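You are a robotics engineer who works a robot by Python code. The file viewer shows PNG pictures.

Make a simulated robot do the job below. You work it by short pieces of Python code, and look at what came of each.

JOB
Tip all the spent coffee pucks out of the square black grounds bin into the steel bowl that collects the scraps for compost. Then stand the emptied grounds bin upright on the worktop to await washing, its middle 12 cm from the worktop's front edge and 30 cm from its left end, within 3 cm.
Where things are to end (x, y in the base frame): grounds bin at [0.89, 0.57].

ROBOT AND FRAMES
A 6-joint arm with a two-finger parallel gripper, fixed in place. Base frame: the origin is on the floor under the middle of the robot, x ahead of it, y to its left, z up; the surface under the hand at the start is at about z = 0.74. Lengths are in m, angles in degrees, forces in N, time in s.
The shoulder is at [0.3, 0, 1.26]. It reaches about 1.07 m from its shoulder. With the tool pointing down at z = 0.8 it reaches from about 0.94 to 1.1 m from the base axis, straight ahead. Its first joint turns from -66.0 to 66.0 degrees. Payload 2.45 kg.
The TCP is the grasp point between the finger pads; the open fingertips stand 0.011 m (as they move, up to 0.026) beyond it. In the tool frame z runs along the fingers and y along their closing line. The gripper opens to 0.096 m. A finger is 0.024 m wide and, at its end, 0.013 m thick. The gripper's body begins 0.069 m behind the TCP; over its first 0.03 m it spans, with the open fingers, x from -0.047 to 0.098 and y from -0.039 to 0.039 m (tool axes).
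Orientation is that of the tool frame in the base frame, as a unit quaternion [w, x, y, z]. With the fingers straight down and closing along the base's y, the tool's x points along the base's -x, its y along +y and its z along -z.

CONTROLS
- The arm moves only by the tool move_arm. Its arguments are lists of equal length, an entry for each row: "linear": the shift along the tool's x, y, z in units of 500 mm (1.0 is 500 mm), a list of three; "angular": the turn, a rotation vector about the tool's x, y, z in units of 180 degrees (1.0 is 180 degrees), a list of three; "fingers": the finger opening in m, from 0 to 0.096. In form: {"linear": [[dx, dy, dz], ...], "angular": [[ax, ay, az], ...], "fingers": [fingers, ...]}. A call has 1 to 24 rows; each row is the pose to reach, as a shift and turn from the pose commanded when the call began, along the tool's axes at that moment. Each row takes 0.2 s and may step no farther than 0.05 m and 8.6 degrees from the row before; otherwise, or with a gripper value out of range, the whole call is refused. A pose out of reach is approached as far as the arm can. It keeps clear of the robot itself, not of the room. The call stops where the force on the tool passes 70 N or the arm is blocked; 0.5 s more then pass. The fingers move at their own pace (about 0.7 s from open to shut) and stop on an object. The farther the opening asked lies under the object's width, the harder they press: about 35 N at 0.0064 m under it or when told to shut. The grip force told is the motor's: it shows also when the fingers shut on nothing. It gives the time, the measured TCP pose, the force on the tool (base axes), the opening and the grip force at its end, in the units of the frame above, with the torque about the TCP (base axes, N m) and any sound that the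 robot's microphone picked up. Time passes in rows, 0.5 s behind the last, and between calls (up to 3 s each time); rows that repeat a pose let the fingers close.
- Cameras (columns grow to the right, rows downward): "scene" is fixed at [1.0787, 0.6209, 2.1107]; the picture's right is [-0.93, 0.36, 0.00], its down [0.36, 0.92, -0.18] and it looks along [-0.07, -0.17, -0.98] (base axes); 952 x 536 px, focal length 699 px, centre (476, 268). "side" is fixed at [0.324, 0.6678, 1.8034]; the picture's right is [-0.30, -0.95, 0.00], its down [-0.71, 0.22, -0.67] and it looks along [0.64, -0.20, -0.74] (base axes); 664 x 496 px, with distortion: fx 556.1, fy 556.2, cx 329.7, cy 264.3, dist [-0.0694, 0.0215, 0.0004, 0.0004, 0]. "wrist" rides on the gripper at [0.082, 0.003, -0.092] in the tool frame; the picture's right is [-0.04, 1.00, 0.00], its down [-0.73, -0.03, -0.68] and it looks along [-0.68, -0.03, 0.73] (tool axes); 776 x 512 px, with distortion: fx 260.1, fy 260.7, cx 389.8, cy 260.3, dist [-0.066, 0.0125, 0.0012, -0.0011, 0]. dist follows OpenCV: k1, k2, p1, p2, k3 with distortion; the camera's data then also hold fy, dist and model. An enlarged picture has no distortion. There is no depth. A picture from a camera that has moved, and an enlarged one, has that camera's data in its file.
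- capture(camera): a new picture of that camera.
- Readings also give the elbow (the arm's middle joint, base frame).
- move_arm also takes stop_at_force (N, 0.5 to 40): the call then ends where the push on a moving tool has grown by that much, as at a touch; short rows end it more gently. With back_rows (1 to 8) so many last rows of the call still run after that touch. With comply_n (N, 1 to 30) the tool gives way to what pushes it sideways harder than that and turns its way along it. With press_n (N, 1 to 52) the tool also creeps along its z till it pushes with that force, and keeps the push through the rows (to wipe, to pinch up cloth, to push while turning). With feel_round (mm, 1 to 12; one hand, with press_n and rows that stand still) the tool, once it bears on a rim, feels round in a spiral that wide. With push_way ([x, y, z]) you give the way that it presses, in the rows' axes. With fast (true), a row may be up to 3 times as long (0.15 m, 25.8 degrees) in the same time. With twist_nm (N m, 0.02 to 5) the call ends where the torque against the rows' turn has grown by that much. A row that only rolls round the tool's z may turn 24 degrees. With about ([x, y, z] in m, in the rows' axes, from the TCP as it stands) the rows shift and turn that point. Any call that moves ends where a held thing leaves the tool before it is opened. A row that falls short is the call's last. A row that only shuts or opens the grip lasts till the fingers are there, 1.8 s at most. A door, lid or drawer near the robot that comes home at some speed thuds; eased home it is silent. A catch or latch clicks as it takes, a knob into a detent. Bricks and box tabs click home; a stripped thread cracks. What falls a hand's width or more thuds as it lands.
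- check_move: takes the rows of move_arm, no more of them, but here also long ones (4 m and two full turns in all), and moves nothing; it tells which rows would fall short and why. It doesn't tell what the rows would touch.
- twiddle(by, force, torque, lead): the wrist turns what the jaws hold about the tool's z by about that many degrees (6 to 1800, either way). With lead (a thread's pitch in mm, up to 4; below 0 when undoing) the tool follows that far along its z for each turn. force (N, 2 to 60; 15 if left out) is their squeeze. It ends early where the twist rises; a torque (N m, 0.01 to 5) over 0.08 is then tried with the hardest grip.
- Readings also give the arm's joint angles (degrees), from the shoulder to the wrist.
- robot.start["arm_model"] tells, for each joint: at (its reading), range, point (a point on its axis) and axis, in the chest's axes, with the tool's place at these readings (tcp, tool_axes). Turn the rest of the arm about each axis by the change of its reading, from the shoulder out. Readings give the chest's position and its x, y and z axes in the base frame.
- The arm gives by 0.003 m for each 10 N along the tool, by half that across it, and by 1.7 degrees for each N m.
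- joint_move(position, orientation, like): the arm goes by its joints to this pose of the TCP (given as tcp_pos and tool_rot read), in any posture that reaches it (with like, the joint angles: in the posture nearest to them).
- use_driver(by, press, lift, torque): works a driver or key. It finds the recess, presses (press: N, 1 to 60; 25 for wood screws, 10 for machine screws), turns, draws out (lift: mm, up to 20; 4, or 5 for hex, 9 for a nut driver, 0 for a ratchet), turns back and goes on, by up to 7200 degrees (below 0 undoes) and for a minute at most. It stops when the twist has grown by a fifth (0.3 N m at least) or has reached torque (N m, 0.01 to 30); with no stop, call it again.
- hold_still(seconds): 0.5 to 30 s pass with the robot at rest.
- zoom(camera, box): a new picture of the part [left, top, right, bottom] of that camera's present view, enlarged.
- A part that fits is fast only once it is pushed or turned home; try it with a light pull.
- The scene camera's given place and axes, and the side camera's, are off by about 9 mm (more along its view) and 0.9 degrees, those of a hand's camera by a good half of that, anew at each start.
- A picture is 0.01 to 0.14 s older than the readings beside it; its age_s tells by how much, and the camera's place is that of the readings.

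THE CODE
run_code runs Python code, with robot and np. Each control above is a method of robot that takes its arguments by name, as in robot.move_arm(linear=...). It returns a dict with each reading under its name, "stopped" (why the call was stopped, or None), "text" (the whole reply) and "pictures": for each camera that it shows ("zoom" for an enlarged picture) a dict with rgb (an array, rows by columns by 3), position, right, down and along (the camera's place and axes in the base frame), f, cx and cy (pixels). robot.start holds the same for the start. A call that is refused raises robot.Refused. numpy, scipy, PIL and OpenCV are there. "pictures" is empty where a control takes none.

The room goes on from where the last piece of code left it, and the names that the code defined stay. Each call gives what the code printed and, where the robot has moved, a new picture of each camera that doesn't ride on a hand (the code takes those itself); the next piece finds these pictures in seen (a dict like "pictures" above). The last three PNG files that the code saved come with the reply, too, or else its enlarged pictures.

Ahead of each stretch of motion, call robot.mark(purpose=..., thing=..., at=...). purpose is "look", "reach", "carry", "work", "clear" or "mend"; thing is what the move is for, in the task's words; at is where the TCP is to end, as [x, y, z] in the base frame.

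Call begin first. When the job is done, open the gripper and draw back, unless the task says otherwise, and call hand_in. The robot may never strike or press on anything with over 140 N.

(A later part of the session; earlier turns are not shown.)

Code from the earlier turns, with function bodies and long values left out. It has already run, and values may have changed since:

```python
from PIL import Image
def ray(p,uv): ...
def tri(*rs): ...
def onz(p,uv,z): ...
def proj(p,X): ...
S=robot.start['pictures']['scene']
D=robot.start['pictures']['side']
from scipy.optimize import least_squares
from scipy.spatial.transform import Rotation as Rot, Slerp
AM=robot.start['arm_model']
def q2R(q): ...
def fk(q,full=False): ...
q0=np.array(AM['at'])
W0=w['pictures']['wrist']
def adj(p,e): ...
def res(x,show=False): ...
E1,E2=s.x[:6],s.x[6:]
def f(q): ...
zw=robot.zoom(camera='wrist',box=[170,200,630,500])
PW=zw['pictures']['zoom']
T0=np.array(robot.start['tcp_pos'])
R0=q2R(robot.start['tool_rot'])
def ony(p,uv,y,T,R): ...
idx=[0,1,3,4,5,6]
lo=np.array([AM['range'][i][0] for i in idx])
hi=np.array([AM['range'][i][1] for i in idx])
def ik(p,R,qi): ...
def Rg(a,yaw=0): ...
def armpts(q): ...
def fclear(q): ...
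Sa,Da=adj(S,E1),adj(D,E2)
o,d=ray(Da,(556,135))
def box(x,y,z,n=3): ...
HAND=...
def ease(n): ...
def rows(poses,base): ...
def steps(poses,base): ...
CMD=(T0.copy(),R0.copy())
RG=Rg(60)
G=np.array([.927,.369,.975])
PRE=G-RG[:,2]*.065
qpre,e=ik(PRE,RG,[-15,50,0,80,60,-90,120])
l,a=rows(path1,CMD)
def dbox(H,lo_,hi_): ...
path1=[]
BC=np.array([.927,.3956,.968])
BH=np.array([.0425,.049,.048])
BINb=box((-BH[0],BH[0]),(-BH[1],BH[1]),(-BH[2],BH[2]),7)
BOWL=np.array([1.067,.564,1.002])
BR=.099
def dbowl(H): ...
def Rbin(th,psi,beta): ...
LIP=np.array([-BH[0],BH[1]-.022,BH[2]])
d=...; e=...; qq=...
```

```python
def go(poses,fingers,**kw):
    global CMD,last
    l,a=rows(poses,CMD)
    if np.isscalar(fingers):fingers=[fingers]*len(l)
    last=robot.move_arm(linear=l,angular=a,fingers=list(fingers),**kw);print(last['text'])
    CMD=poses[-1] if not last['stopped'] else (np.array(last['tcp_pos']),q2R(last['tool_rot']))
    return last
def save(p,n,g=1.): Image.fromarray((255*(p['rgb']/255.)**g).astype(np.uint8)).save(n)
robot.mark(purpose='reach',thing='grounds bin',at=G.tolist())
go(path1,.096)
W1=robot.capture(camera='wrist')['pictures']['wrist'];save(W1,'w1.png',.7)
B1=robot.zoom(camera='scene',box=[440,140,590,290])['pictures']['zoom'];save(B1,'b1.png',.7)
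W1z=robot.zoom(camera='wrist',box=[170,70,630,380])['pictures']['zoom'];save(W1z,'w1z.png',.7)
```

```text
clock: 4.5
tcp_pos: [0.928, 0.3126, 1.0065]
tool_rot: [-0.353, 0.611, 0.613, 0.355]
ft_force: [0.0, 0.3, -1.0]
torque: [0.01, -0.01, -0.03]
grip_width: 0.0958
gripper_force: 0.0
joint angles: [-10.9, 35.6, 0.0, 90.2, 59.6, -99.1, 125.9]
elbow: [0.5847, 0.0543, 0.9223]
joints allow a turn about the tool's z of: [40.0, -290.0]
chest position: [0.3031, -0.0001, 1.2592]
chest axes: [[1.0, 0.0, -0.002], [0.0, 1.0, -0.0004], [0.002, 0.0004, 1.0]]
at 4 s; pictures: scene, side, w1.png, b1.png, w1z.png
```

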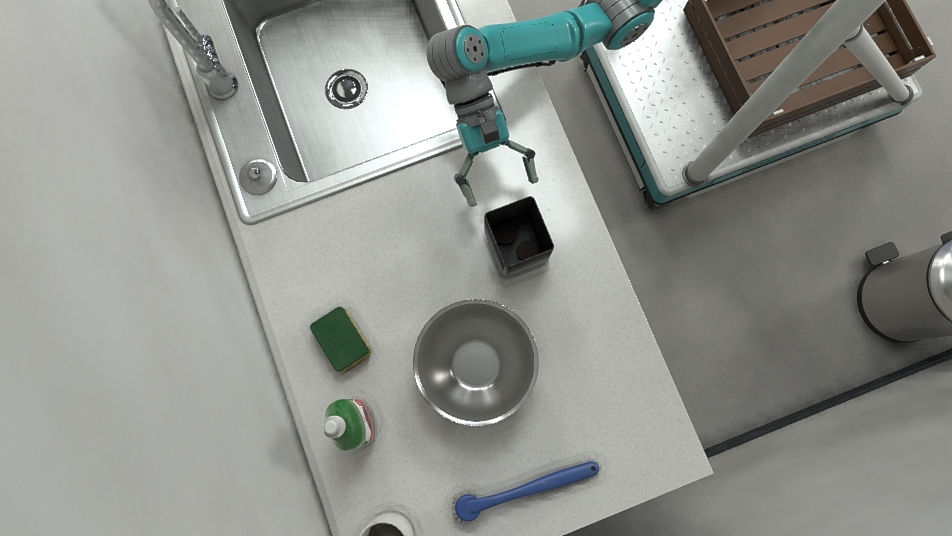

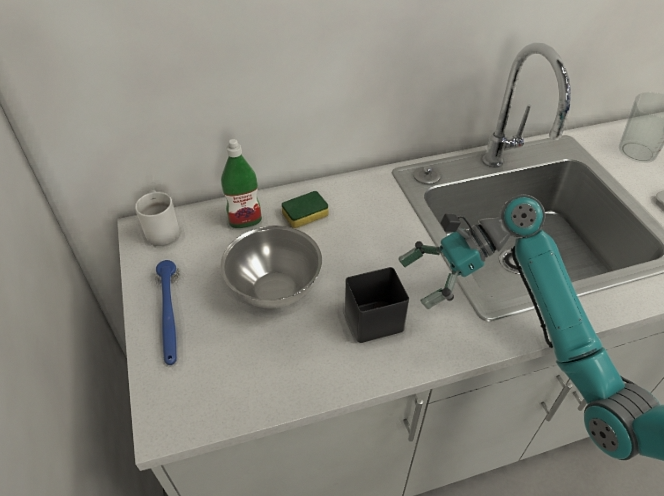

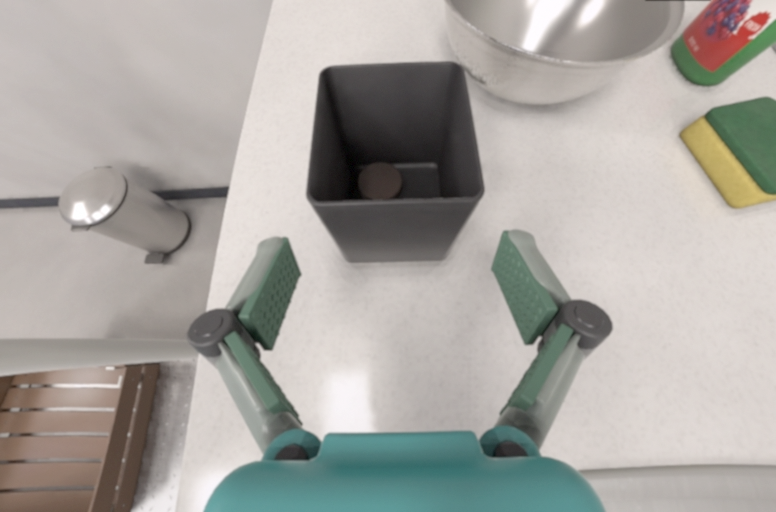

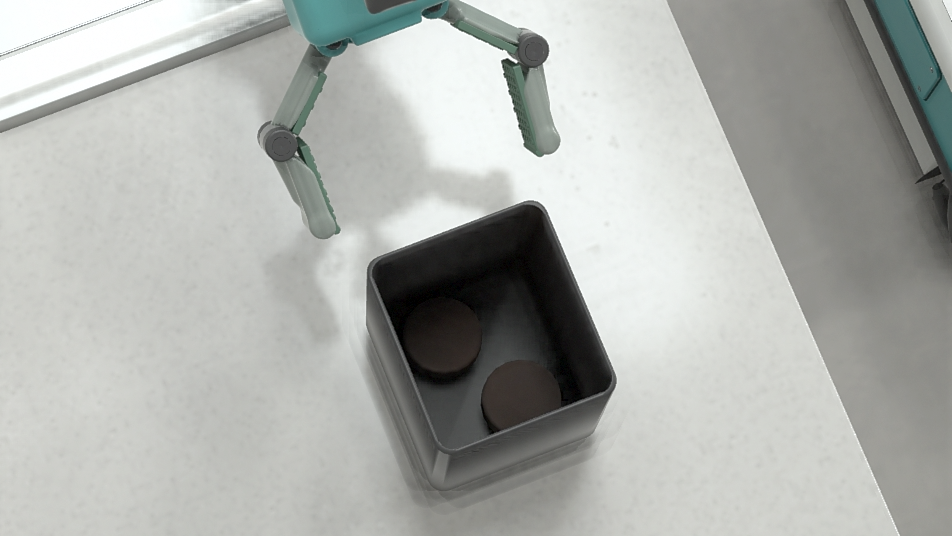

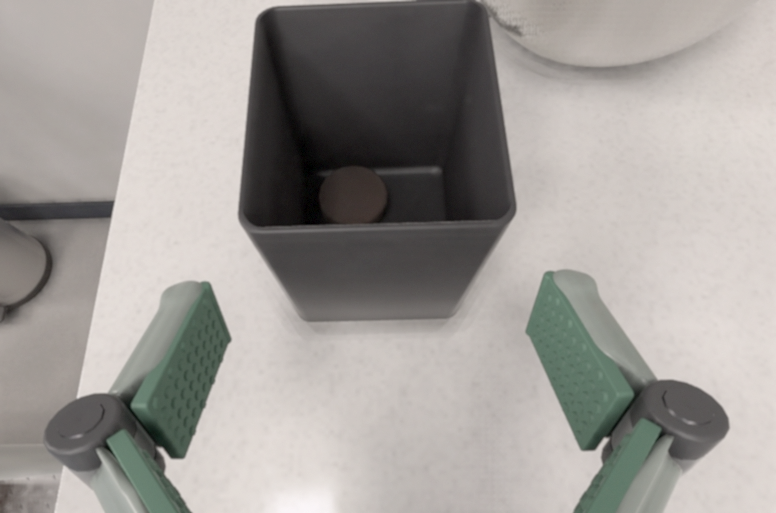

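```python
T1=np.array(last['tcp_pos']);R1=q2R(last['tool_rot'])
Bq=adj(B1,E1)
print('pads scene',onz(Bq,(340,229),1.011),onz(Bq,(531,152),1.011))
for uv in[(369,275),(435,445),(546,211),(614,373),(385,255),(520,203),(455,454),(603,395)]:print(uv,onz(Bq,uv,1.016))
pads=[((208,283),-1,0),((230,338),-1,1),((549,271),1,0),((527,329),1,1),((146,405),-1,2),((186,456),-1,3),((614,394),1,2),((583,446),1,3)]
binpts=[((240,213),-1,-1),((516,207),1,-1),((256,20),-1,1),((488,12),1,1)]
def res2(x):
    e=x[:6];c=adj(W1z,e);r=list(e[:3]/.004)+list(e[3:]/.006)
    zt,zb,hw=x[6:9];loc=[(hw,zt),(-hw,zt),(hw,zb),(-hw,zb)]
    for uv,sg,k in pads:
        X=T1+R1@np.array([loc[k][0],sg*.0479,loc[k][1]]);r+=list((proj(c,X)[0]-uv)/2.5)
    r+=[(zt-.01)/.002,(hw-.011)/.002]
    return r
s=least_squares(res2,[0]*6+[.01,-.033,.011],x_scale=.01);EW=s.x[:6];print(s.x,np.round(s.fun,1))
c=adj(W1z,EW)
for uv in[(240,213),(516,207),(256,20),(488,12),(275,232),(490,225),(280,6),(465,1)]:print(uv,onz(c,uv,1.016))
for uv in[(303,320),(452,318)]:print(uv,onz(c,uv,.92))
```

```text
pads scene [0.9738 0.3276 1.011 ] [0.879  0.3253 1.011 ]
(369, 275) [0.9699 0.3538 1.016 ]
(435, 445) [0.9709 0.4374 1.016 ]
(546, 211) [0.884 0.355 1.016]
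(614, 373) [0.8839 0.436  1.016 ]
(385, 255) [0.9597 0.3477 1.016 ]
(520, 203) [0.8936 0.3472 1.016 ]
(455, 454) [0.9641 0.4445 1.016 ]
(603, 395) [0.8924 0.4435 1.016 ]
[-0.0023  0.0065 -0.0069  0.002   0.0018 -0.0024  0.0077 -0.0337  0.0109] [-0.6  1.6 -1.7  0.3  0.3 -0.4 -0.2 -0.1 -0.5 -0.6 -0.6  0.2  0.9 -0.5
  1.  -0.2 -0.3  0.2  0.3 -0.4 -1.   1.  -1.1 -0. ]
(240, 213) [0.8893 0.3445 1.016 ]
(516, 207) [0.9684 0.3433 1.016 ]
(256, 20) [0.889  0.4211 1.016 ]
(488, 12) [0.9688 0.4195 1.016 ]
(275, 232) [0.8999 0.3379 1.016 ]
(490, 225) [0.9605 0.3378 1.016 ]
(280, 6) [0.8971 0.4273 1.016 ]
(465, 1) [0.9615 0.4253 1.016 ]
(303, 320) [0.8895 0.3415 0.92  ]
(452, 318) [0.966  0.3403 0.92  ]
at 4 s; pictures: none, as the robot has not moved
```

```python
G=np.array([.9278,.370,.975])
p0=CMD[0]
ps=[(p0+(G-p0)*s_,RG) for s_ in ease(7)]
go(ps+[(G,RG)]*2,[.096]*8+[.076])
W2=robot.capture(camera='wrist')['pictures']['wrist'];save(W2,'w2.png',.7)
B2=robot.zoom(camera='scene',box=[440,140,590,290])['pictures']['zoom'];save(B2,'b2.png',.7)
B3=robot.zoom(camera='side',box=[325,235,475,355])['pictures']['zoom'];save(B3,'b3.png',.7)
```

```text
clock: 7.6
tcp_pos: [0.9269, 0.3692, 0.9755]
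tool_rot: [-0.355, 0.611, 0.613, 0.353]
ft_force: [-0.6, 0.6, -1.3]
mean force: [0.05, -0.03, -0.02]
torque: [-0.03, 0.03, 0.0]
grip_width: 0.088
gripper_force: 34.5
joint angles: [-15.8, 35.3, 0.0, 85.9, 56.6, -93.2, 124.2]
elbow: [0.5795, 0.08, 0.9188]
joints allow a turn about the tool's z of: [40.0, -290.0]
chest position: [0.3031, 0.0, 1.2592]
chest axes: [[1.0, 0.0, -0.002], [0.0, 1.0, -0.0005], [0.002, 0.0005, 1.0]]
at 8 s; pictures: scene, side, w2.png, b2.png, b3.png
```

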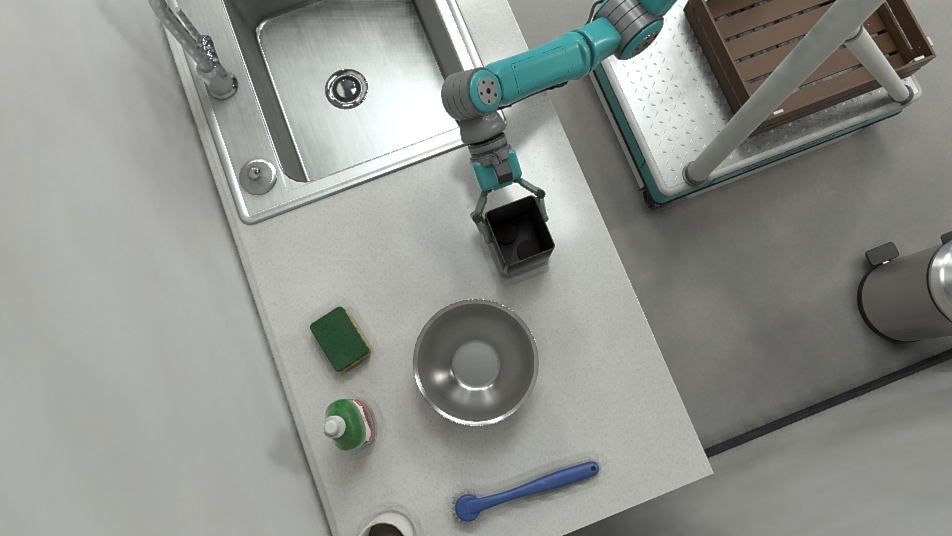

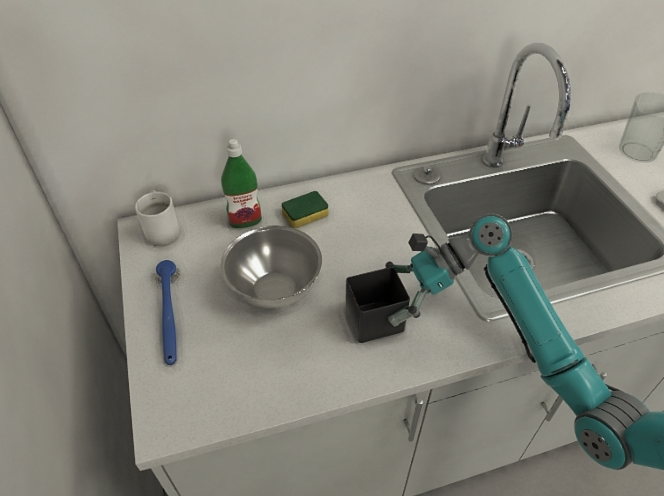

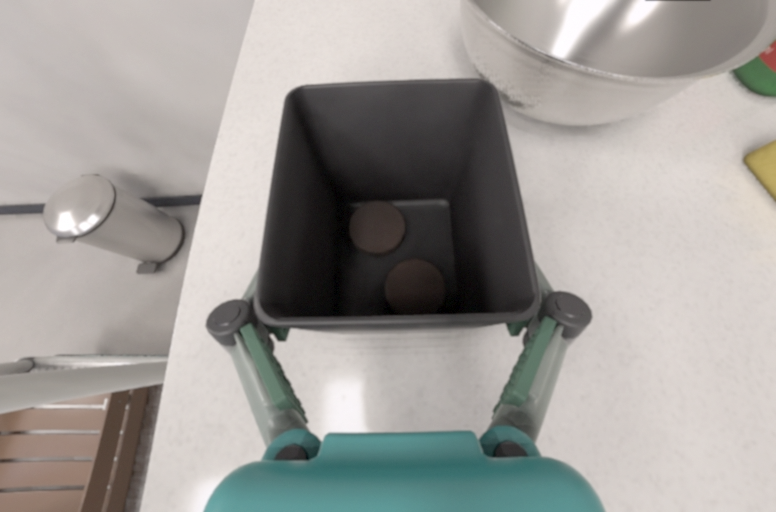

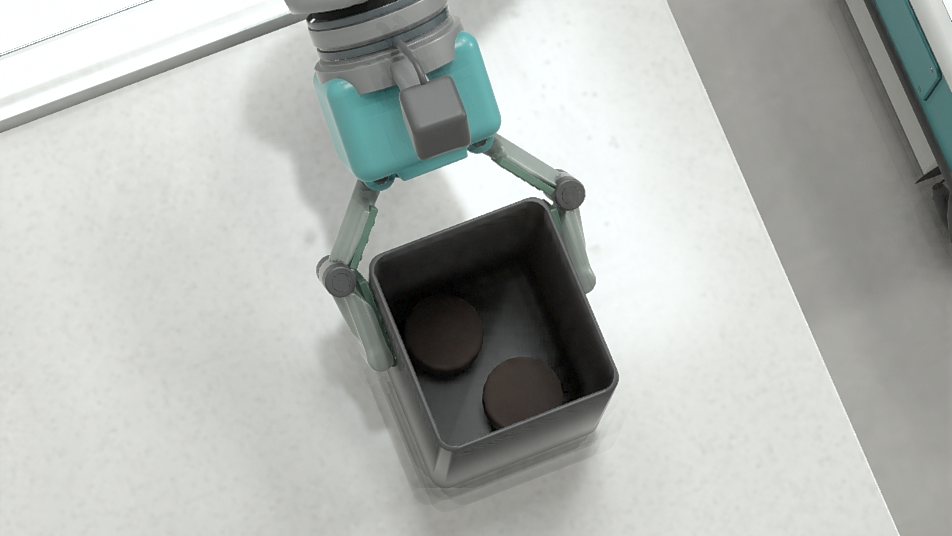

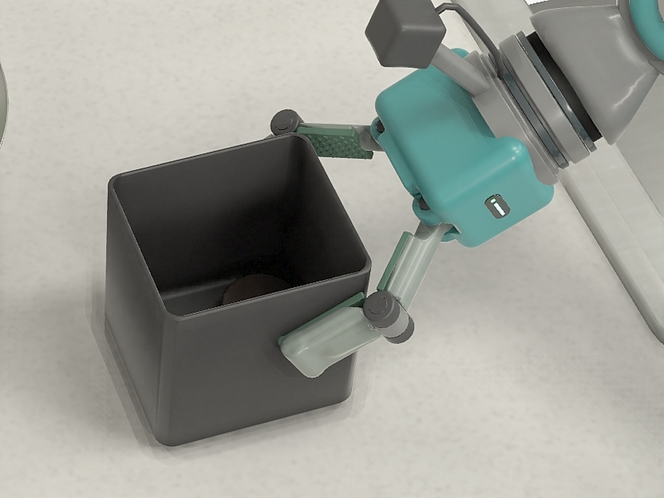

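```python
HAND=np.vstack([box((-.012,.012),(.043,.062),(-.035,.013)),box((-.012,.012),(-.062,-.043),(-.035,.013)),box((-.014,.014),(-.072,.072),(-.05,-.03)),
   box((-.047,.03),(-.04,.04),(-.15,-.069),5),box((.06,.102),(-.02,.022),(-.115,-.069),5),box((.03,.075),(-.012,.012),(-.15,-.11),4),box((-.045,.045),(-.045,.045),(-.265,-.15),4)])
BC=np.array([.9275,.3955,.968]);BH=np.array([.044,.049,.049]);BINb=box((-BH[0],BH[0]),(-BH[1],BH[1]),(-BH[2],BH[2]),9)
LIP=np.array([-BH[0],BH[1]-.022,BH[2]])
psi,beta=142,52
dd=np.array([np.cos(np.radians(psi)),np.sin(np.radians(psi)),0])
def cpour(th):
    h=np.interp(th,[70,90,110,135,150],[.052,.036,.026,.028,.04])
    back=np.interp(th,[70,110,135],[.035,.032,.028])
    return BOWL-back*dd+[0,0,h]-Rbin(th,psi,beta)@LIP
def tool(c,Rb): return c+Rb@(G-BC),Rb@RG
def report(path,qq):
    for p,R in path:
        Rb=R@RG.T;c=p-Rb@(G-BC);qq,e=ik(p,R,qq);H=HAND@R.T+p;B=BINb@Rb.T+c;A=np.vstack([H,B])
        print('%3.0f'%np.degrees(np.arccos(np.clip(Rb[2,2],-1,1))),p,qq.round(0),round(e,1),'h-bowl %.3f b-bowl %.3f hz %.3f bz %.3f fore %.3f bottle %.3f'%(dbowl(H),dbowl(B),H[:,2].min(),B[:,2].min(),fclear(qq),np.hypot(A[:,0]-1.28,A[:,1]-.58).min()-.04))
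    return qq
def bez(P,t):
    P=[np.array(p,float) for p in P]
    while len(P)>1:P=[a+(b-a)*t for a,b in zip(P,P[1:])]
    return P[0]
TH1=72
c1=cpour(TH1)
path2=[]
for s_ in ease(17):
    c=bez([BC,BC+[0,0,.11],[1.0,.43,c1[2]+.015],c1],s_)
    th=TH1*np.clip((s_-.12)/.88,0,1)**1.35
    path2.append(tool(c,Rbin(th,psi,beta)))
qq=report(path2,last['joint angles']);print(steps(path2,CMD))
path3=[tool(cpour(th),Rbin(th,psi,beta)) for th in TH1+(132-TH1)*ease(14)]
qq=report(path3,qq);print(steps(path3,path2[-1]))
l,a=rows(path2+path3[1::2],CMD);print(robot.check_move(linear=l,angular=a,fingers=[.076]*len(l))['text'])
```

```text
0 [0.9278 0.37   0.978 ] [-16.  36.   0.  85.  57. -93. 124.] 0.0 h-bowl 0.094 b-bowl 0.054 hz 0.961 bz 0.922 fore 0.060 bottle 0.297
  0 [0.9281 0.3701 0.9868] [-16.  36.   0.  86.  57. -94. 125.] 0.0 h-bowl 0.094 b-bowl 0.054 hz 0.970 bz 0.931 fore 0.064 bottle 0.297
  0 [0.9293 0.3707 1.0006] [-16.  37.   0.  86.  57. -94. 126.] 0.0 h-bowl 0.093 b-bowl 0.052 hz 0.984 bz 0.945 fore 0.069 bottle 0.295
  1 [0.9325 0.3723 1.0184] [-16.  39.   0.  86.  56. -95. 127.] 0.0 h-bowl 0.092 b-bowl 0.049 hz 1.001 bz 0.961 fore 0.075 bottle 0.291
  4 [0.9385 0.3757 1.0378] [-17.  41.   0.  87.  54. -96. 127.] 0.0 h-bowl 0.094 b-bowl 0.043 hz 1.017 bz 0.976 fore 0.083 bottle 0.283
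  9 [0.947  0.3806 1.0549] [-18.  43.   0.  87.  50. -97. 126.] 0.0 h-bowl 0.098 b-bowl 0.035 hz 1.030 bz 0.987 fore 0.091 bottle 0.271
 14 [0.958  0.387  1.0694] [-19.  45.   0.  86.  45. -98. 123.] 0.0 h-bowl 0.101 b-bowl 0.027 hz 1.040 bz 0.995 fore 0.098 bottle 0.256
 20 [0.9716 0.395  1.0815] [-20.  48.   0.  85.  40. -98. 120.] 0.0 h-bowl 0.105 b-bowl 0.027 hz 1.048 bz 1.001 fore 0.104 bottle 0.238
 26 [0.9876 0.4046 1.0911] [-21.  50.   0.  83.  35. -97. 116.] 0.0 h-bowl 0.107 b-bowl 0.026 hz 1.053 bz 1.005 fore 0.111 bottle 0.216
 33 [1.0062 0.4157 1.0984] [-23.  52.   0.  80.  29. -95. 112.] 0.0 h-bowl 0.100 b-bowl 0.019 hz 1.056 bz 1.007 fore 0.118 bottle 0.192
 41 [1.0273 0.4286 1.1035] [-25.  55.   0.  76.  22. -92. 107.] 0.0 h-bowl 0.086 b-bowl 0.008 hz 1.057 bz 1.008 fore 0.127 bottle 0.165
 48 [1.051  0.4431 1.1064] [-27.  57.   0.  71.  16. -88. 102.] 0.0 h-bowl 0.070 b-bowl 0.012 hz 1.056 bz 1.009 fore 0.137 bottle 0.135
 56 [1.0771 0.4591 1.1072] [-28.  60.   0.  65.  10. -82.  98.] 0.0 h-bowl 0.058 b-bowl 0.014 hz 1.054 bz 1.009 fore 0.150 bottle 0.102
 63 [1.1006 0.4737 1.1063] [-30.  63.   0.  59.   4. -76.  95.] 0.0 h-bowl 0.052 b-bowl 0.007 hz 1.052 bz 1.009 fore 0.165 bottle 0.073
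 68 [1.1186 0.4848 1.1049] [-31.  65.   0.  53.   0. -71.  93.] 0.0 h-bowl 0.049 b-bowl 0.012 hz 1.050 bz 1.009 fore 0.177 bottle 0.051
 71 [1.1298 0.4917 1.1038] [-31.  67.   0.  49.  -2. -67.  92.] 0.0 h-bowl 0.047 b-bowl 0.015 hz 1.049 bz 1.009 fore 0.187 bottle 0.038
 72 [1.1336 0.4941 1.1034] [-31.  67.   0.  47.  -3. -66.  92.] 0.0 h-bowl 0.046 b-bowl 0.015 hz 1.048 bz 1.009 fore 0.191 bottle 0.033
(np.float64(0.03061240652616457), np.float64(7.910426237807186))
 73 [1.133  0.4945 1.1036] [-32.  67.   0.  48.  -4. -66.  92.] 0.0 h-bowl 0.047 b-bowl 0.015 hz 1.048 bz 1.010 fore 0.190 bottle 0.033
 75 [1.1311 0.4961 1.1041] [-32.  66.   0.  49.  -6. -65.  91.] 0.0 h-bowl 0.047 b-bowl 0.017 hz 1.048 bz 1.012 fore 0.187 bottle 0.034
 79 [1.1277 0.4987 1.1048] [-33.  65.   0.  51. -10. -64.  91.] 0.0 h-bowl 0.047 b-bowl 0.019 hz 1.047 bz 1.015 fore 0.182 bottle 0.034
 85 [1.1227 0.5026 1.1053] [-34.  63.   0.  53. -14. -63.  90.] 0.0 h-bowl 0.047 b-bowl 0.021 hz 1.046 bz 1.020 fore 0.176 bottle 0.035
 91 [1.1173 0.5068 1.1054] [-36.  61.   0.  55. -20. -61.  89.] 0.0 h-bowl 0.047 b-bowl 0.023 hz 1.046 bz 1.024 fore 0.172 bottle 0.037
 96 [1.1114 0.5114 1.1063] [-37.  60.   0.  56. -25. -60.  88.] 0.0 h-bowl 0.049 b-bowl 0.026 hz 1.047 bz 1.021 fore 0.168 bottle 0.040
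102 [1.1054 0.5161 1.1065] [-38.  58.   0.  58. -30. -57.  88.] 0.0 h-bowl 0.050 b-bowl 0.030 hz 1.048 bz 1.019 fore 0.164 bottle 0.043
108 [1.0991 0.521  1.106 ] [-40.  57.   0.  59. -35. -55.  88.] 0.0 h-bowl 0.051 b-bowl 0.032 hz 1.048 bz 1.016 fore 0.160 bottle 0.048
113 [1.0924 0.5263 1.1067] [-41.  56.   0.  59. -41. -53.  88.] 0.0 h-bowl 0.052 b-bowl 0.037 hz 1.048 bz 1.016 fore 0.156 bottle 0.053
119 [1.0855 0.5317 1.1079] [-42.  54.   0.  59. -47. -50.  88.] 0.0 h-bowl 0.042 b-bowl 0.042 hz 1.039 bz 1.017 fore 0.153 bottle 0.060
125 [1.0788 0.5369 1.1084] [-43.  53.   0.  59. -53. -48.  89.] 0.0 h-bowl 0.032 b-bowl 0.047 hz 1.030 bz 1.018 fore 0.148 bottle 0.067
129 [1.0738 0.5408 1.1082] [-43.  53.   0.  59. -58. -46.  90.] 0.0 h-bowl 0.024 b-bowl 0.050 hz 1.023 bz 1.019 fore 0.144 bottle 0.073
131 [1.0709 0.5431 1.1079] [-44.  52.   0.  59. -61. -45.  91.] 0.0 h-bowl 0.019 b-bowl 0.052 hz 1.019 bz 1.020 fore 0.142 bottle 0.077
132 [1.0699 0.5438 1.1078] [-44.  52.   0.  59. -62. -45.  91.] 0.0 h-bowl 0.017 b-bowl 0.053 hz 1.018 bz 1.020 fore 0.141 bottle 0.078
(np.float64(0.0088654393167808), np.float64(5.714285714285737))
every row is in reach
at 8 s; pictures: scene, side
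```

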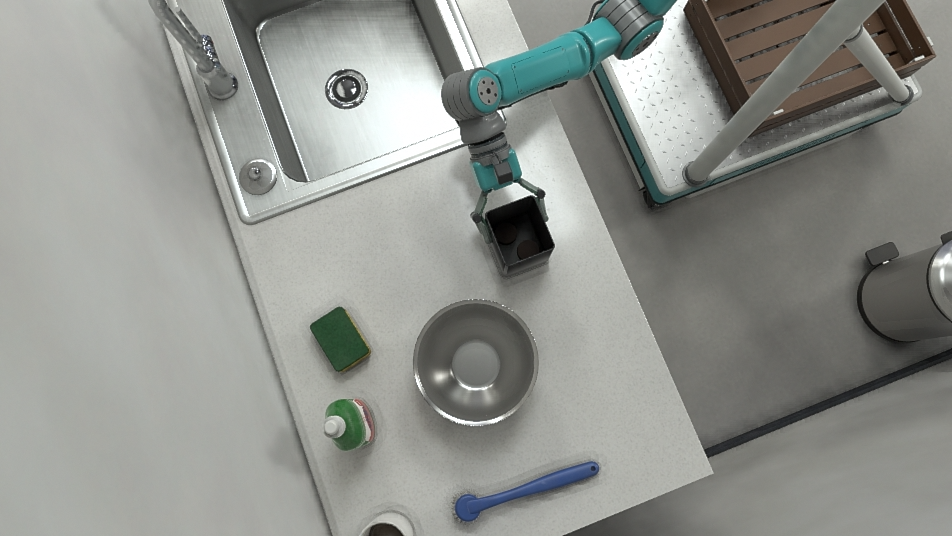

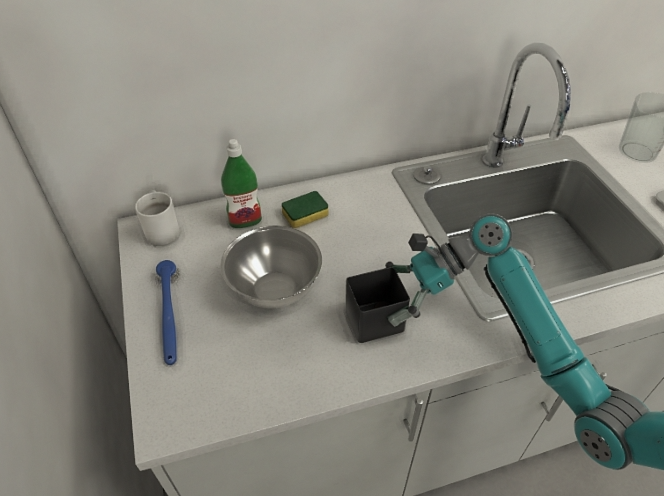

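```python
def cpour(th):
    h=np.interp(th,[70,90,110,135,150],[.062,.040,.028,.032,.044])
    back=np.interp(th,[70,110,135],[.033,.032,.028])
    return BOWL-back*dd+[0,0,h]-Rbin(th,psi,beta)@LIP
c1=cpour(TH1)
path2=[]
for s_ in ease(17):
    c=bez([BC,BC+[0,0,.135],[1.0,.43,c1[2]+.03],c1],s_)
    th=TH1*np.clip((s_-.12)/.88,0,1)**1.35
    path2.append(tool(c,Rbin(th,psi,beta)))
cl=min(dbowl(BINb@(R@RG.T).T+p-(R@RG.T)@(G-BC)) for p,R in path2);print('clear',cl,steps(path2,CMD))
assert cl>.018
robot.mark(purpose='carry',thing='grounds bin',at=path2[-1][0].tolist())
go(path2,.076)
W3=robot.capture(camera='wrist')['pictures']['wrist'];save(W3,'w3.png',.7)
B4=robot.zoom(camera='side',box=[190,150,390,320])['pictures']['zoom'];save(B4,'b4.png',.8)
```

```text
clear 0.020038159516793802 (np.float64(0.03053106839292404), np.float64(7.910426237807186))
clock: 11.7
tcp_pos: [1.1309, 0.4956, 1.1131]
tool_rot: [0.221, 0.458, 0.788, 0.347]
ft_force: [-0.1, -0.3, -1.6]
torque: [-0.03, 0.01, 0.03]
grip_width: 0.088
gripper_force: 34.5
joint angles: [-31.5, 67.2, 0.0, 49.0, -3.4, -67.7, 91.7]
elbow: [0.6629, 0.224, 1.1253]
joints allow a turn about the tool's z of: [80.0, -260.0]
chest position: [0.3035, 0.0005, 1.2587]
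chest axes: [[1.0, 0.0001, -0.0021], [-0.0001, 1.0, -0.0009], [0.0021, 0.0009, 1.0]]
at 12 s; pictures: scene, side, w3.png, b4.png
```

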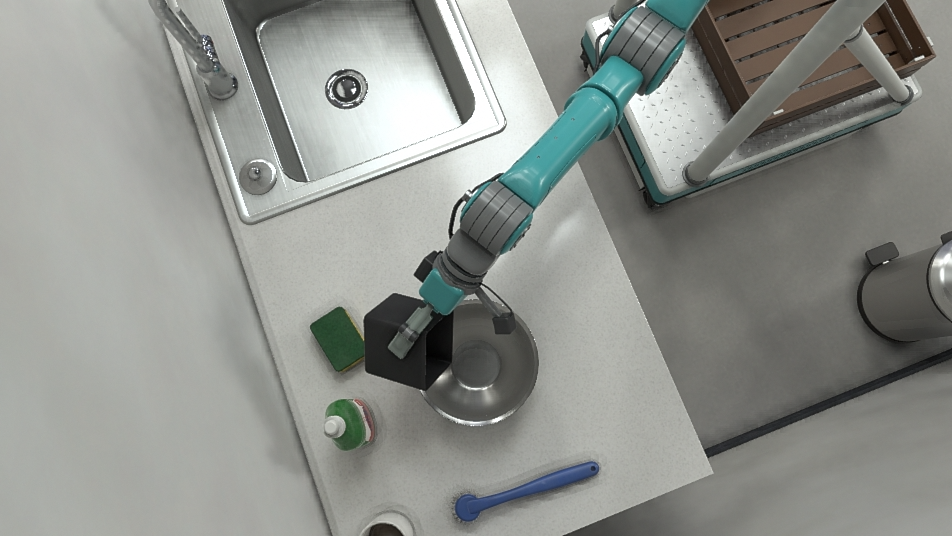

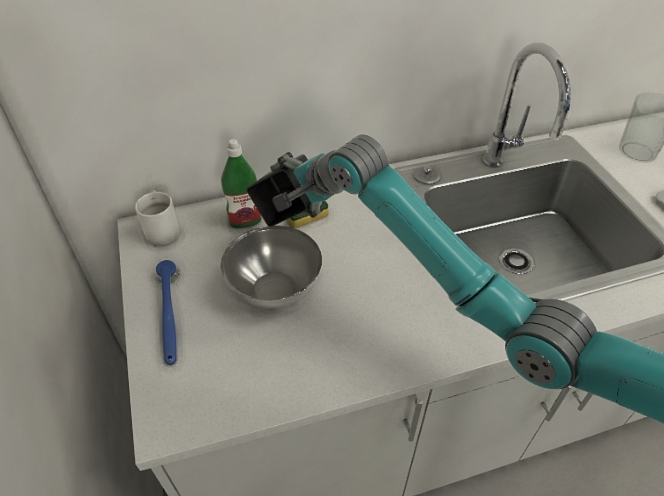

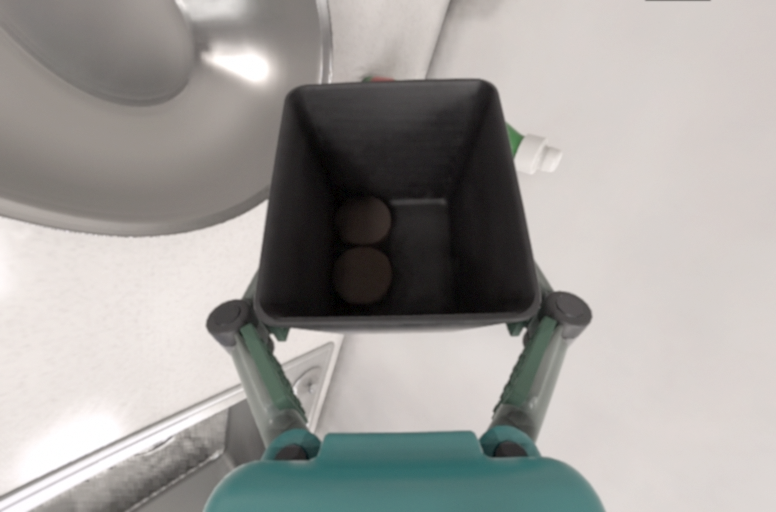

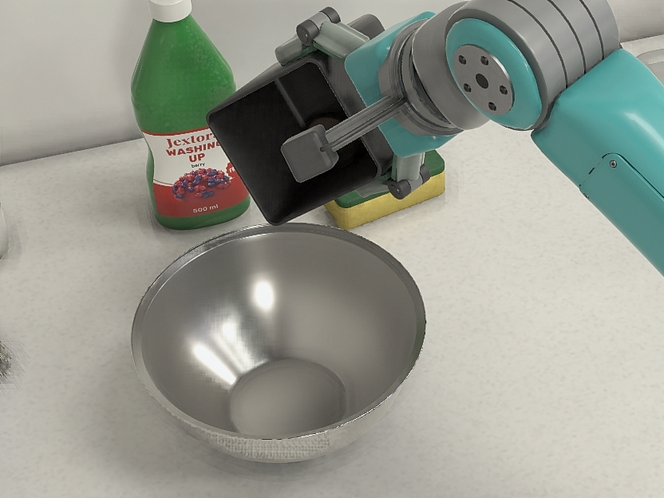

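```python
path3=[tool(cpour(th),Rbin(th,psi,beta)) for th in TH1+(132-TH1)*ease(14)]
robot.mark(purpose='work',thing='tip the coffee pucks from the grounds bin into the steel bowl',at=path3[-1][0].tolist())
go(path3,.076)
W4=robot.capture(camera='wrist')['pictures']['wrist'];save(W4,'w4.png',.7)
B5=robot.zoom(camera='side',box=[190,150,390,320])['pictures']['zoom'];save(B5,'b5.png',.8)
```

```text
clock: 15.5
tcp_pos: [1.07, 0.5421, 1.1124]
tool_rot: [0.642, 0.192, 0.702, 0.241]
ft_force: [-0.2, -0.1, -0.5]
torque: [0.03, -0.02, 0.01]
grip_width: 0.088
gripper_force: 34.6
joint angles: [-43.7, 51.8, 0.0, 60.5, -60.8, -45.4, 90.0]
elbow: [0.5674, 0.2595, 1.0149]
joints allow a turn about the tool's z of: [80.0, -260.0]
chest position: [0.3034, 0.0006, 1.2587]
chest axes: [[1.0, 0.0, -0.002], [0.0, 1.0, -0.001], [0.002, 0.001, 1.0]]
heard: thud, thud
at 16 s; pictures: scene, side, w4.png, b5.png
```

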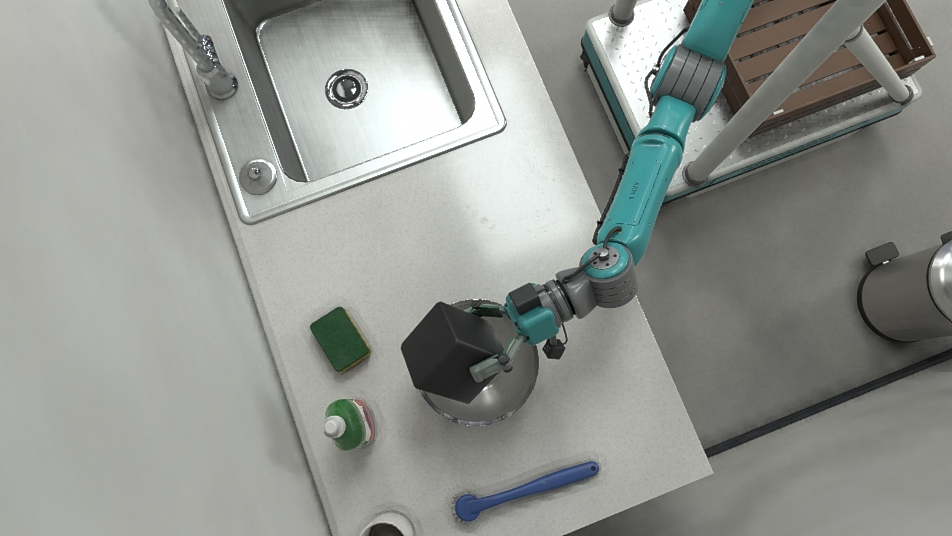

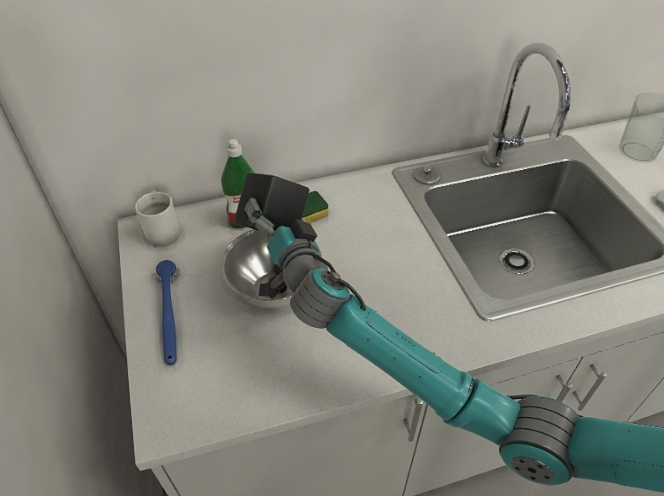

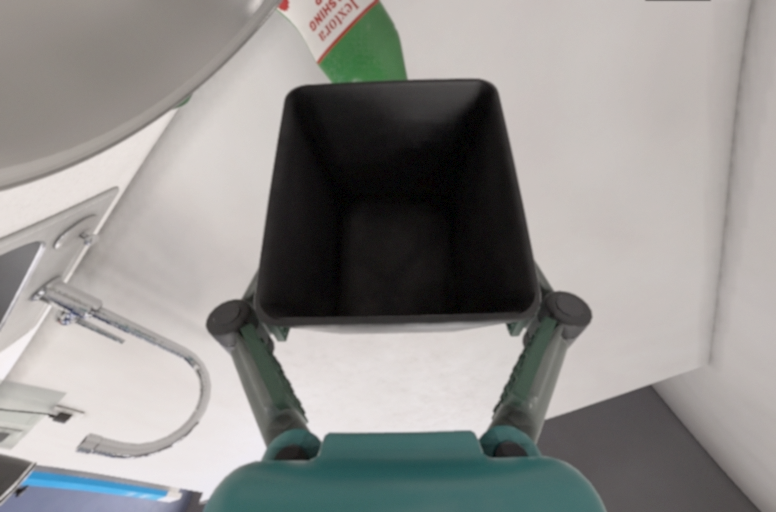

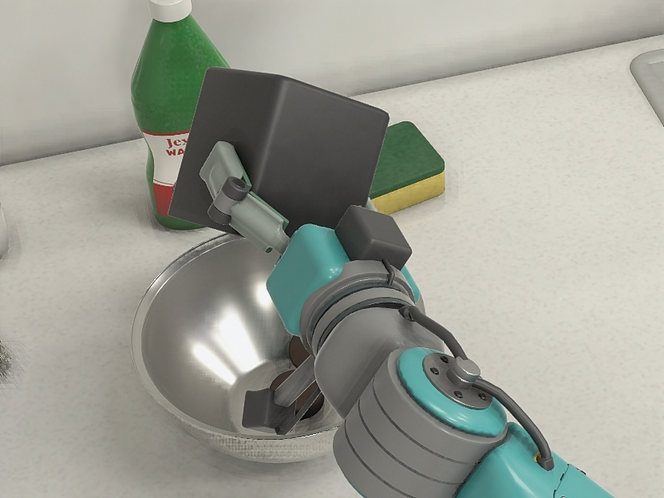

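```python
cs=cpour(132);CT=np.array([.889,.570,BC[2]])
path4=[]
for s_ in ease(24):
    c=bez([cs,cs+[-.02,0,.035],[CT[0]-.015,CT[1],1.17],CT+[0,0,.09],CT+[0,0,.012]],s_)
    u=np.clip(s_/.88,0,1)
    th=132*(1-(u+ .16*u*u*(1-u)*2.0))
    path4.append(tool(c,Rot.from_euler('z',0,degrees=True).as_matrix()@Rbin(th,psi,beta)))
qq=report(path4,last['joint angles']);print(steps(path4,CMD))
```

```text
131 [1.0696 0.5438 1.1124] [-44.  52.   0.  59. -60. -46.  90.] 0.0 h-bowl 0.023 b-bowl 0.057 hz 1.024 bz 1.024 fore 0.144 bottle 0.079
129 [1.0684 0.5437 1.1149] [-44.  53.   0.  60. -58. -47.  89.] 0.0 h-bowl 0.029 b-bowl 0.059 hz 1.029 bz 1.026 fore 0.148 bottle 0.079
126 [1.0655 0.5435 1.119 ] [-44.  53.   0.  62. -54. -49.  88.] 0.0 h-bowl 0.038 b-bowl 0.065 hz 1.039 bz 1.029 fore 0.154 bottle 0.081
121 [1.06   0.5434 1.1246] [-44.  53.   0.  63. -48. -53.  87.] 0.0 h-bowl 0.051 b-bowl 0.071 hz 1.053 bz 1.034 fore 0.162 bottle 0.085
114 [1.0508 0.5434 1.1312] [-44.  54.   0.  66. -42. -58.  86.] 0.0 h-bowl 0.072 b-bowl 0.078 hz 1.072 bz 1.040 fore 0.170 bottle 0.093
106 [1.0371 0.5436 1.1381] [-44.  55.   0.  69. -35. -65.  86.] 0.0 h-bowl 0.085 b-bowl 0.081 hz 1.080 bz 1.049 fore 0.178 bottle 0.105
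 97 [1.02   0.5439 1.1439] [-43.  55.   0.  72. -28. -72.  88.] 0.0 h-bowl 0.087 b-bowl 0.070 hz 1.084 bz 1.059 fore 0.183 bottle 0.122
 87 [1.0018 0.5442 1.1475] [-43.  56.   0.  75. -22. -78.  91.] 0.0 h-bowl 0.087 b-bowl 0.068 hz 1.088 bz 1.064 fore 0.185 bottle 0.142
 78 [0.9834 0.5445 1.1486] [-42.  56.   0.  77. -15. -84.  95.] 0.0 h-bowl 0.091 b-bowl 0.070 hz 1.091 bz 1.058 fore 0.184 bottle 0.162
 69 [0.9656 0.5448 1.1469] [-42.  56.   0.  79.  -9. -88. 100.] 0.0 h-bowl 0.096 b-bowl 0.060 hz 1.092 bz 1.051 fore 0.181 bottle 0.184
 60 [0.9489 0.545  1.1425] [-40.  56.   0.  81.  -2. -92. 105.] 0.0 h-bowl 0.102 b-bowl 0.043 hz 1.089 bz 1.045 fore 0.176 bottle 0.205
 51 [0.934  0.5452 1.1352] [-39.  55.   0.  82.   6. -94. 111.] 0.0 h-bowl 0.110 b-bowl 0.041 hz 1.084 bz 1.037 fore 0.170 bottle 0.225
 42 [0.921  0.5452 1.1252] [-38.  53.   0.  84.  13. -95. 116.] 0.0 h-bowl 0.114 b-bowl 0.048 hz 1.078 bz 1.029 fore 0.163 bottle 0.243
 34 [0.9104 0.5452 1.1126] [-37.  52.   0.  84.  20. -95. 121.] 0.0 h-bowl 0.114 b-bowl 0.048 hz 1.069 bz 1.021 fore 0.156 bottle 0.260
 26 [0.902  0.5452 1.0977] [-35.  50.   0.  84.  26. -94. 126.] 0.0 h-bowl 0.096 b-bowl 0.041 hz 1.060 bz 1.012 fore 0.147 bottle 0.275
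 19 [0.896  0.545  1.0809] [-34.  48.   0.  84.  33. -91. 129.] 0.0 h-bowl 0.077 b-bowl 0.031 hz 1.048 bz 1.002 fore 0.138 bottle 0.281
 12 [0.8921 0.5448 1.0625] [-33.  46.   0.  83.  39. -89. 131.] 0.0 h-bowl 0.055 b-bowl 0.025 hz 1.036 bz 0.991 fore 0.127 bottle 0.285
  5 [0.8901 0.5446 1.043 ] [-32.  44.   0.  82.  44. -86. 133.] 0.0 h-bowl 0.032 b-bowl 0.030 hz 1.022 bz 0.980 fore 0.115 bottle 0.284
  0 [0.8894 0.5444 1.0248] [-31.  42.   0.  80.  48. -84. 133.] 0.0 h-bowl 0.018 b-bowl 0.035 hz 1.008 bz 0.969 fore 0.103 bottle 0.283
  0 [0.8892 0.5445 1.011 ] [-31.  42.   0.  79.  48. -83. 132.] 0.0 h-bowl 0.017 b-bowl 0.035 hz 0.994 bz 0.955 fore 0.097 bottle 0.283
  0 [0.8892 0.5445 1.0003] [-31.  41.   0.  79.  49. -82. 131.] 0.0 h-bowl 0.017 b-bowl 0.035 hz 0.983 bz 0.944 fore 0.093 bottle 0.283
  0 [0.8893 0.5445 0.9928] [-31.  41.   0.  78.  49. -81. 131.] 0.0 h-bowl 0.017 b-bowl 0.035 hz 0.976 bz 0.937 fore 0.090 bottle 0.283
  0 [0.8893 0.5445 0.9884] [-31.  40.   0.  78.  49. -81. 130.] 0.0 h-bowl 0.016 b-bowl 0.035 hz 0.972 bz 0.932 fore 0.088 bottle 0.283
  0 [0.8893 0.5445 0.987 ] [-31.  40.   0.  78.  49. -81. 130.] 0.0 h-bowl 0.016 b-bowl 0.035 hz 0.970 bz 0.931 fore 0.087 bottle 0.283
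(np.float64(0.019569151527554812), np.float64(9.218021970547232))
at 16 s; pictures: none, as the robot has not moved
```

```python
CT=np.array([.8885,.570,BC[2]])
path4=[]
for s_ in ease(24):
    c=bez([cs,cs+[-.02,0,.035],[CT[0]-.018,CT[1],1.17],CT+[-.002,0,.09],CT+[0,0,.008]],s_)
    u=np.clip(s_/.89,0,1)
    th=132*(1-u)
    path4.append(tool(c,Rbin(th,psi,beta)))
cb=min(dbowl(BINb@(R@RG.T).T+p-(R@RG.T)@(G-BC)) for p,R in path4);ch=min(dbowl(HAND@R.T+p) for p,R in path4)
print(cb,ch,steps(path4,CMD));assert cb>.018 and ch>.015
PT=CT+(G-BC)
robot.mark(purpose='carry',thing='grounds bin',at=PT.tolist())
go(path4,.076)
if not last['stopped']:
    go([(PT+[0,0,dz],RG) for dz in(.005,.002,0,-.002,-.004)],.076,stop_at_force=3)
W5=robot.capture(camera='wrist')['pictures']['wrist'];save(W5,'w5.png',.7)
B6=robot.zoom(camera='side',box=[210,220,390,400])['pictures']['zoom'];save(B6,'b6.png',.8)
```

```text
0.024917493730847493 0.016149110255261015 (np.float64(0.02032500045404549), np.float64(8.239700374531864))
clock: 20.7
tcp_pos: [0.8878, 0.5439, 0.9838]
tool_rot: [-0.351, 0.613, 0.612, 0.355]
ft_force: [-0.2, -0.8, -1.0]
torque: [-0.01, 0.0, -0.02]
grip_width: 0.088
gripper_force: 34.5
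joint angles: [-31.0, 39.8, 0.0, 78.9, 48.4, -81.0, 130.3]
elbow: [0.5702, 0.1621, 0.9463]
joints allow a turn about the tool's z of: [40.0, -300.0]
chest position: [0.3034, 0.0003, 1.2587]
chest axes: [[1.0, 0.0, -0.002], [0.0, 1.0, -0.0008], [0.002, 0.0008, 1.0]]
clock: 22.4
tcp_pos: [0.8874, 0.5443, 0.9763]
tool_rot: [-0.352, 0.613, 0.612, 0.356]
ft_force: [-0.8, 0.6, 0.3]
torque: [0.04, 0.01, -0.01]
grip_width: 0.088
gripper_force: 35.1
joint angles: [-31.0, 39.2, 0.0, 78.5, 48.5, -80.3, 129.6]
elbow: [0.5665, 0.1628, 0.9389]
joints allow a turn about the tool's z of: [40.0, -300.0]
chest position: [0.3033, 0.0002, 1.2587]
chest axes: [[1.0, 0.0, -0.0019], [0.0, 1.0, -0.0007], [0.0019, 0.0007, 1.0]]
stopped in row 5: the force on the tool changed by as much as was asked; the commanded pose now lies on the row's line, as far along as the tool got
at 22 s; pictures: scene, side, w5.png, b6.png
```

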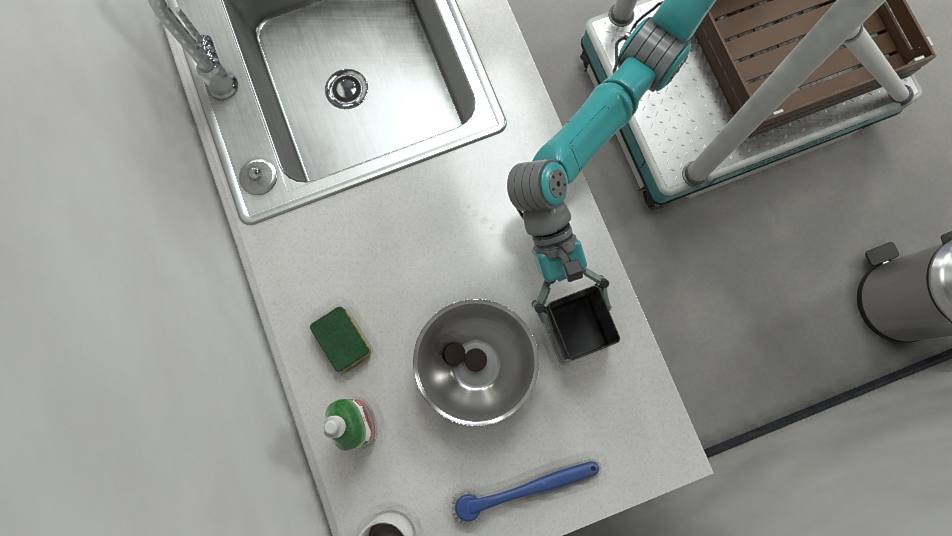

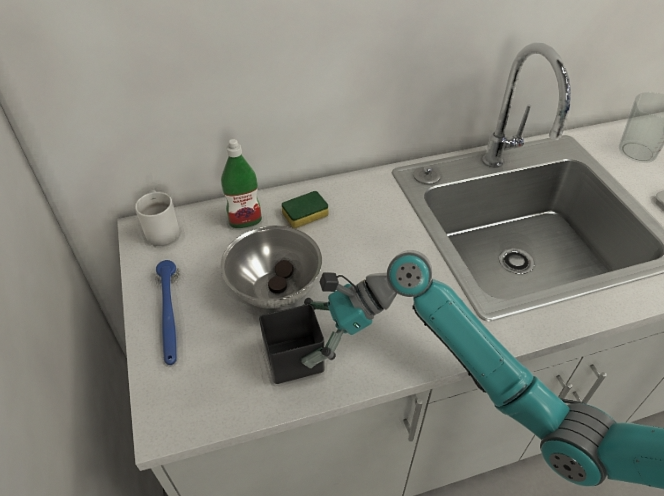

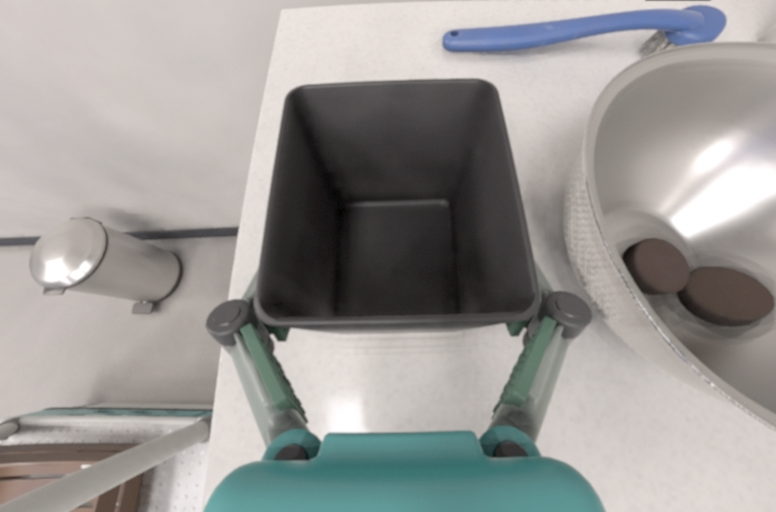

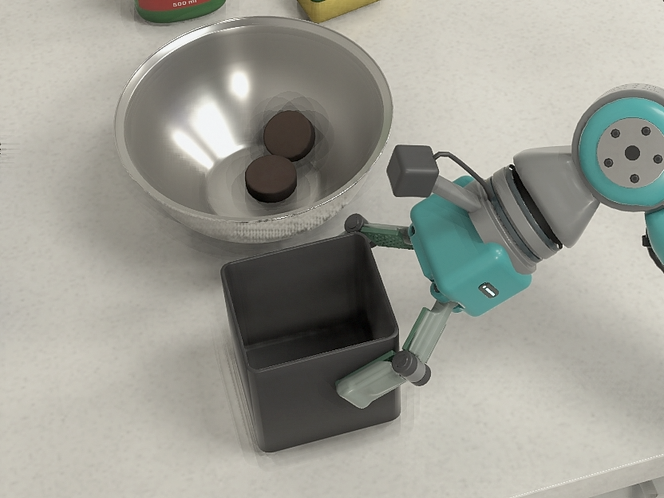

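```python
p0,Rn=CMD
pe=p0-Rn[:,2]*.13+[0,0,.025]
robot.mark(purpose='clear',thing='grounds bin',at=pe.tolist())
go([(p0,Rn)]+[(bez([p0,p0-Rn[:,2]*.07,pe],s_),Rn) for s_ in ease(8)],.096)
F1=robot.zoom(camera='scene',box=[400,270,680,440])['pictures']['zoom'];save(F1,'f1.png',.7)
F2=robot.zoom(camera='side',box=[210,220,390,400])['pictures']['zoom'];save(F2,'f2.png',.8)
```

```text
clock: 25.9
tcp_pos: [0.8879, 0.4326, 1.064]
tool_rot: [-0.353, 0.611, 0.613, 0.354]
ft_force: [-0.3, -0.9, 0.1]
torque: [0.01, 0.01, -0.03]
grip_width: 0.0961
gripper_force: 0.0
joint angles: [-22.3, 39.3, 0.0, 93.2, 53.5, -95.4, 136.4]
elbow: [0.5881, 0.1198, 0.9424]
joints allow a turn about the tool's z of: [30.0, -300.0]
chest position: [0.3034, -0.0, 1.2587]
chest axes: [[1.0, 0.0, -0.002], [0.0, 1.0, -0.0006], [0.002, 0.0006, 1.0]]
at 26 s; pictures: scene, side, f1.png, f2.png
```

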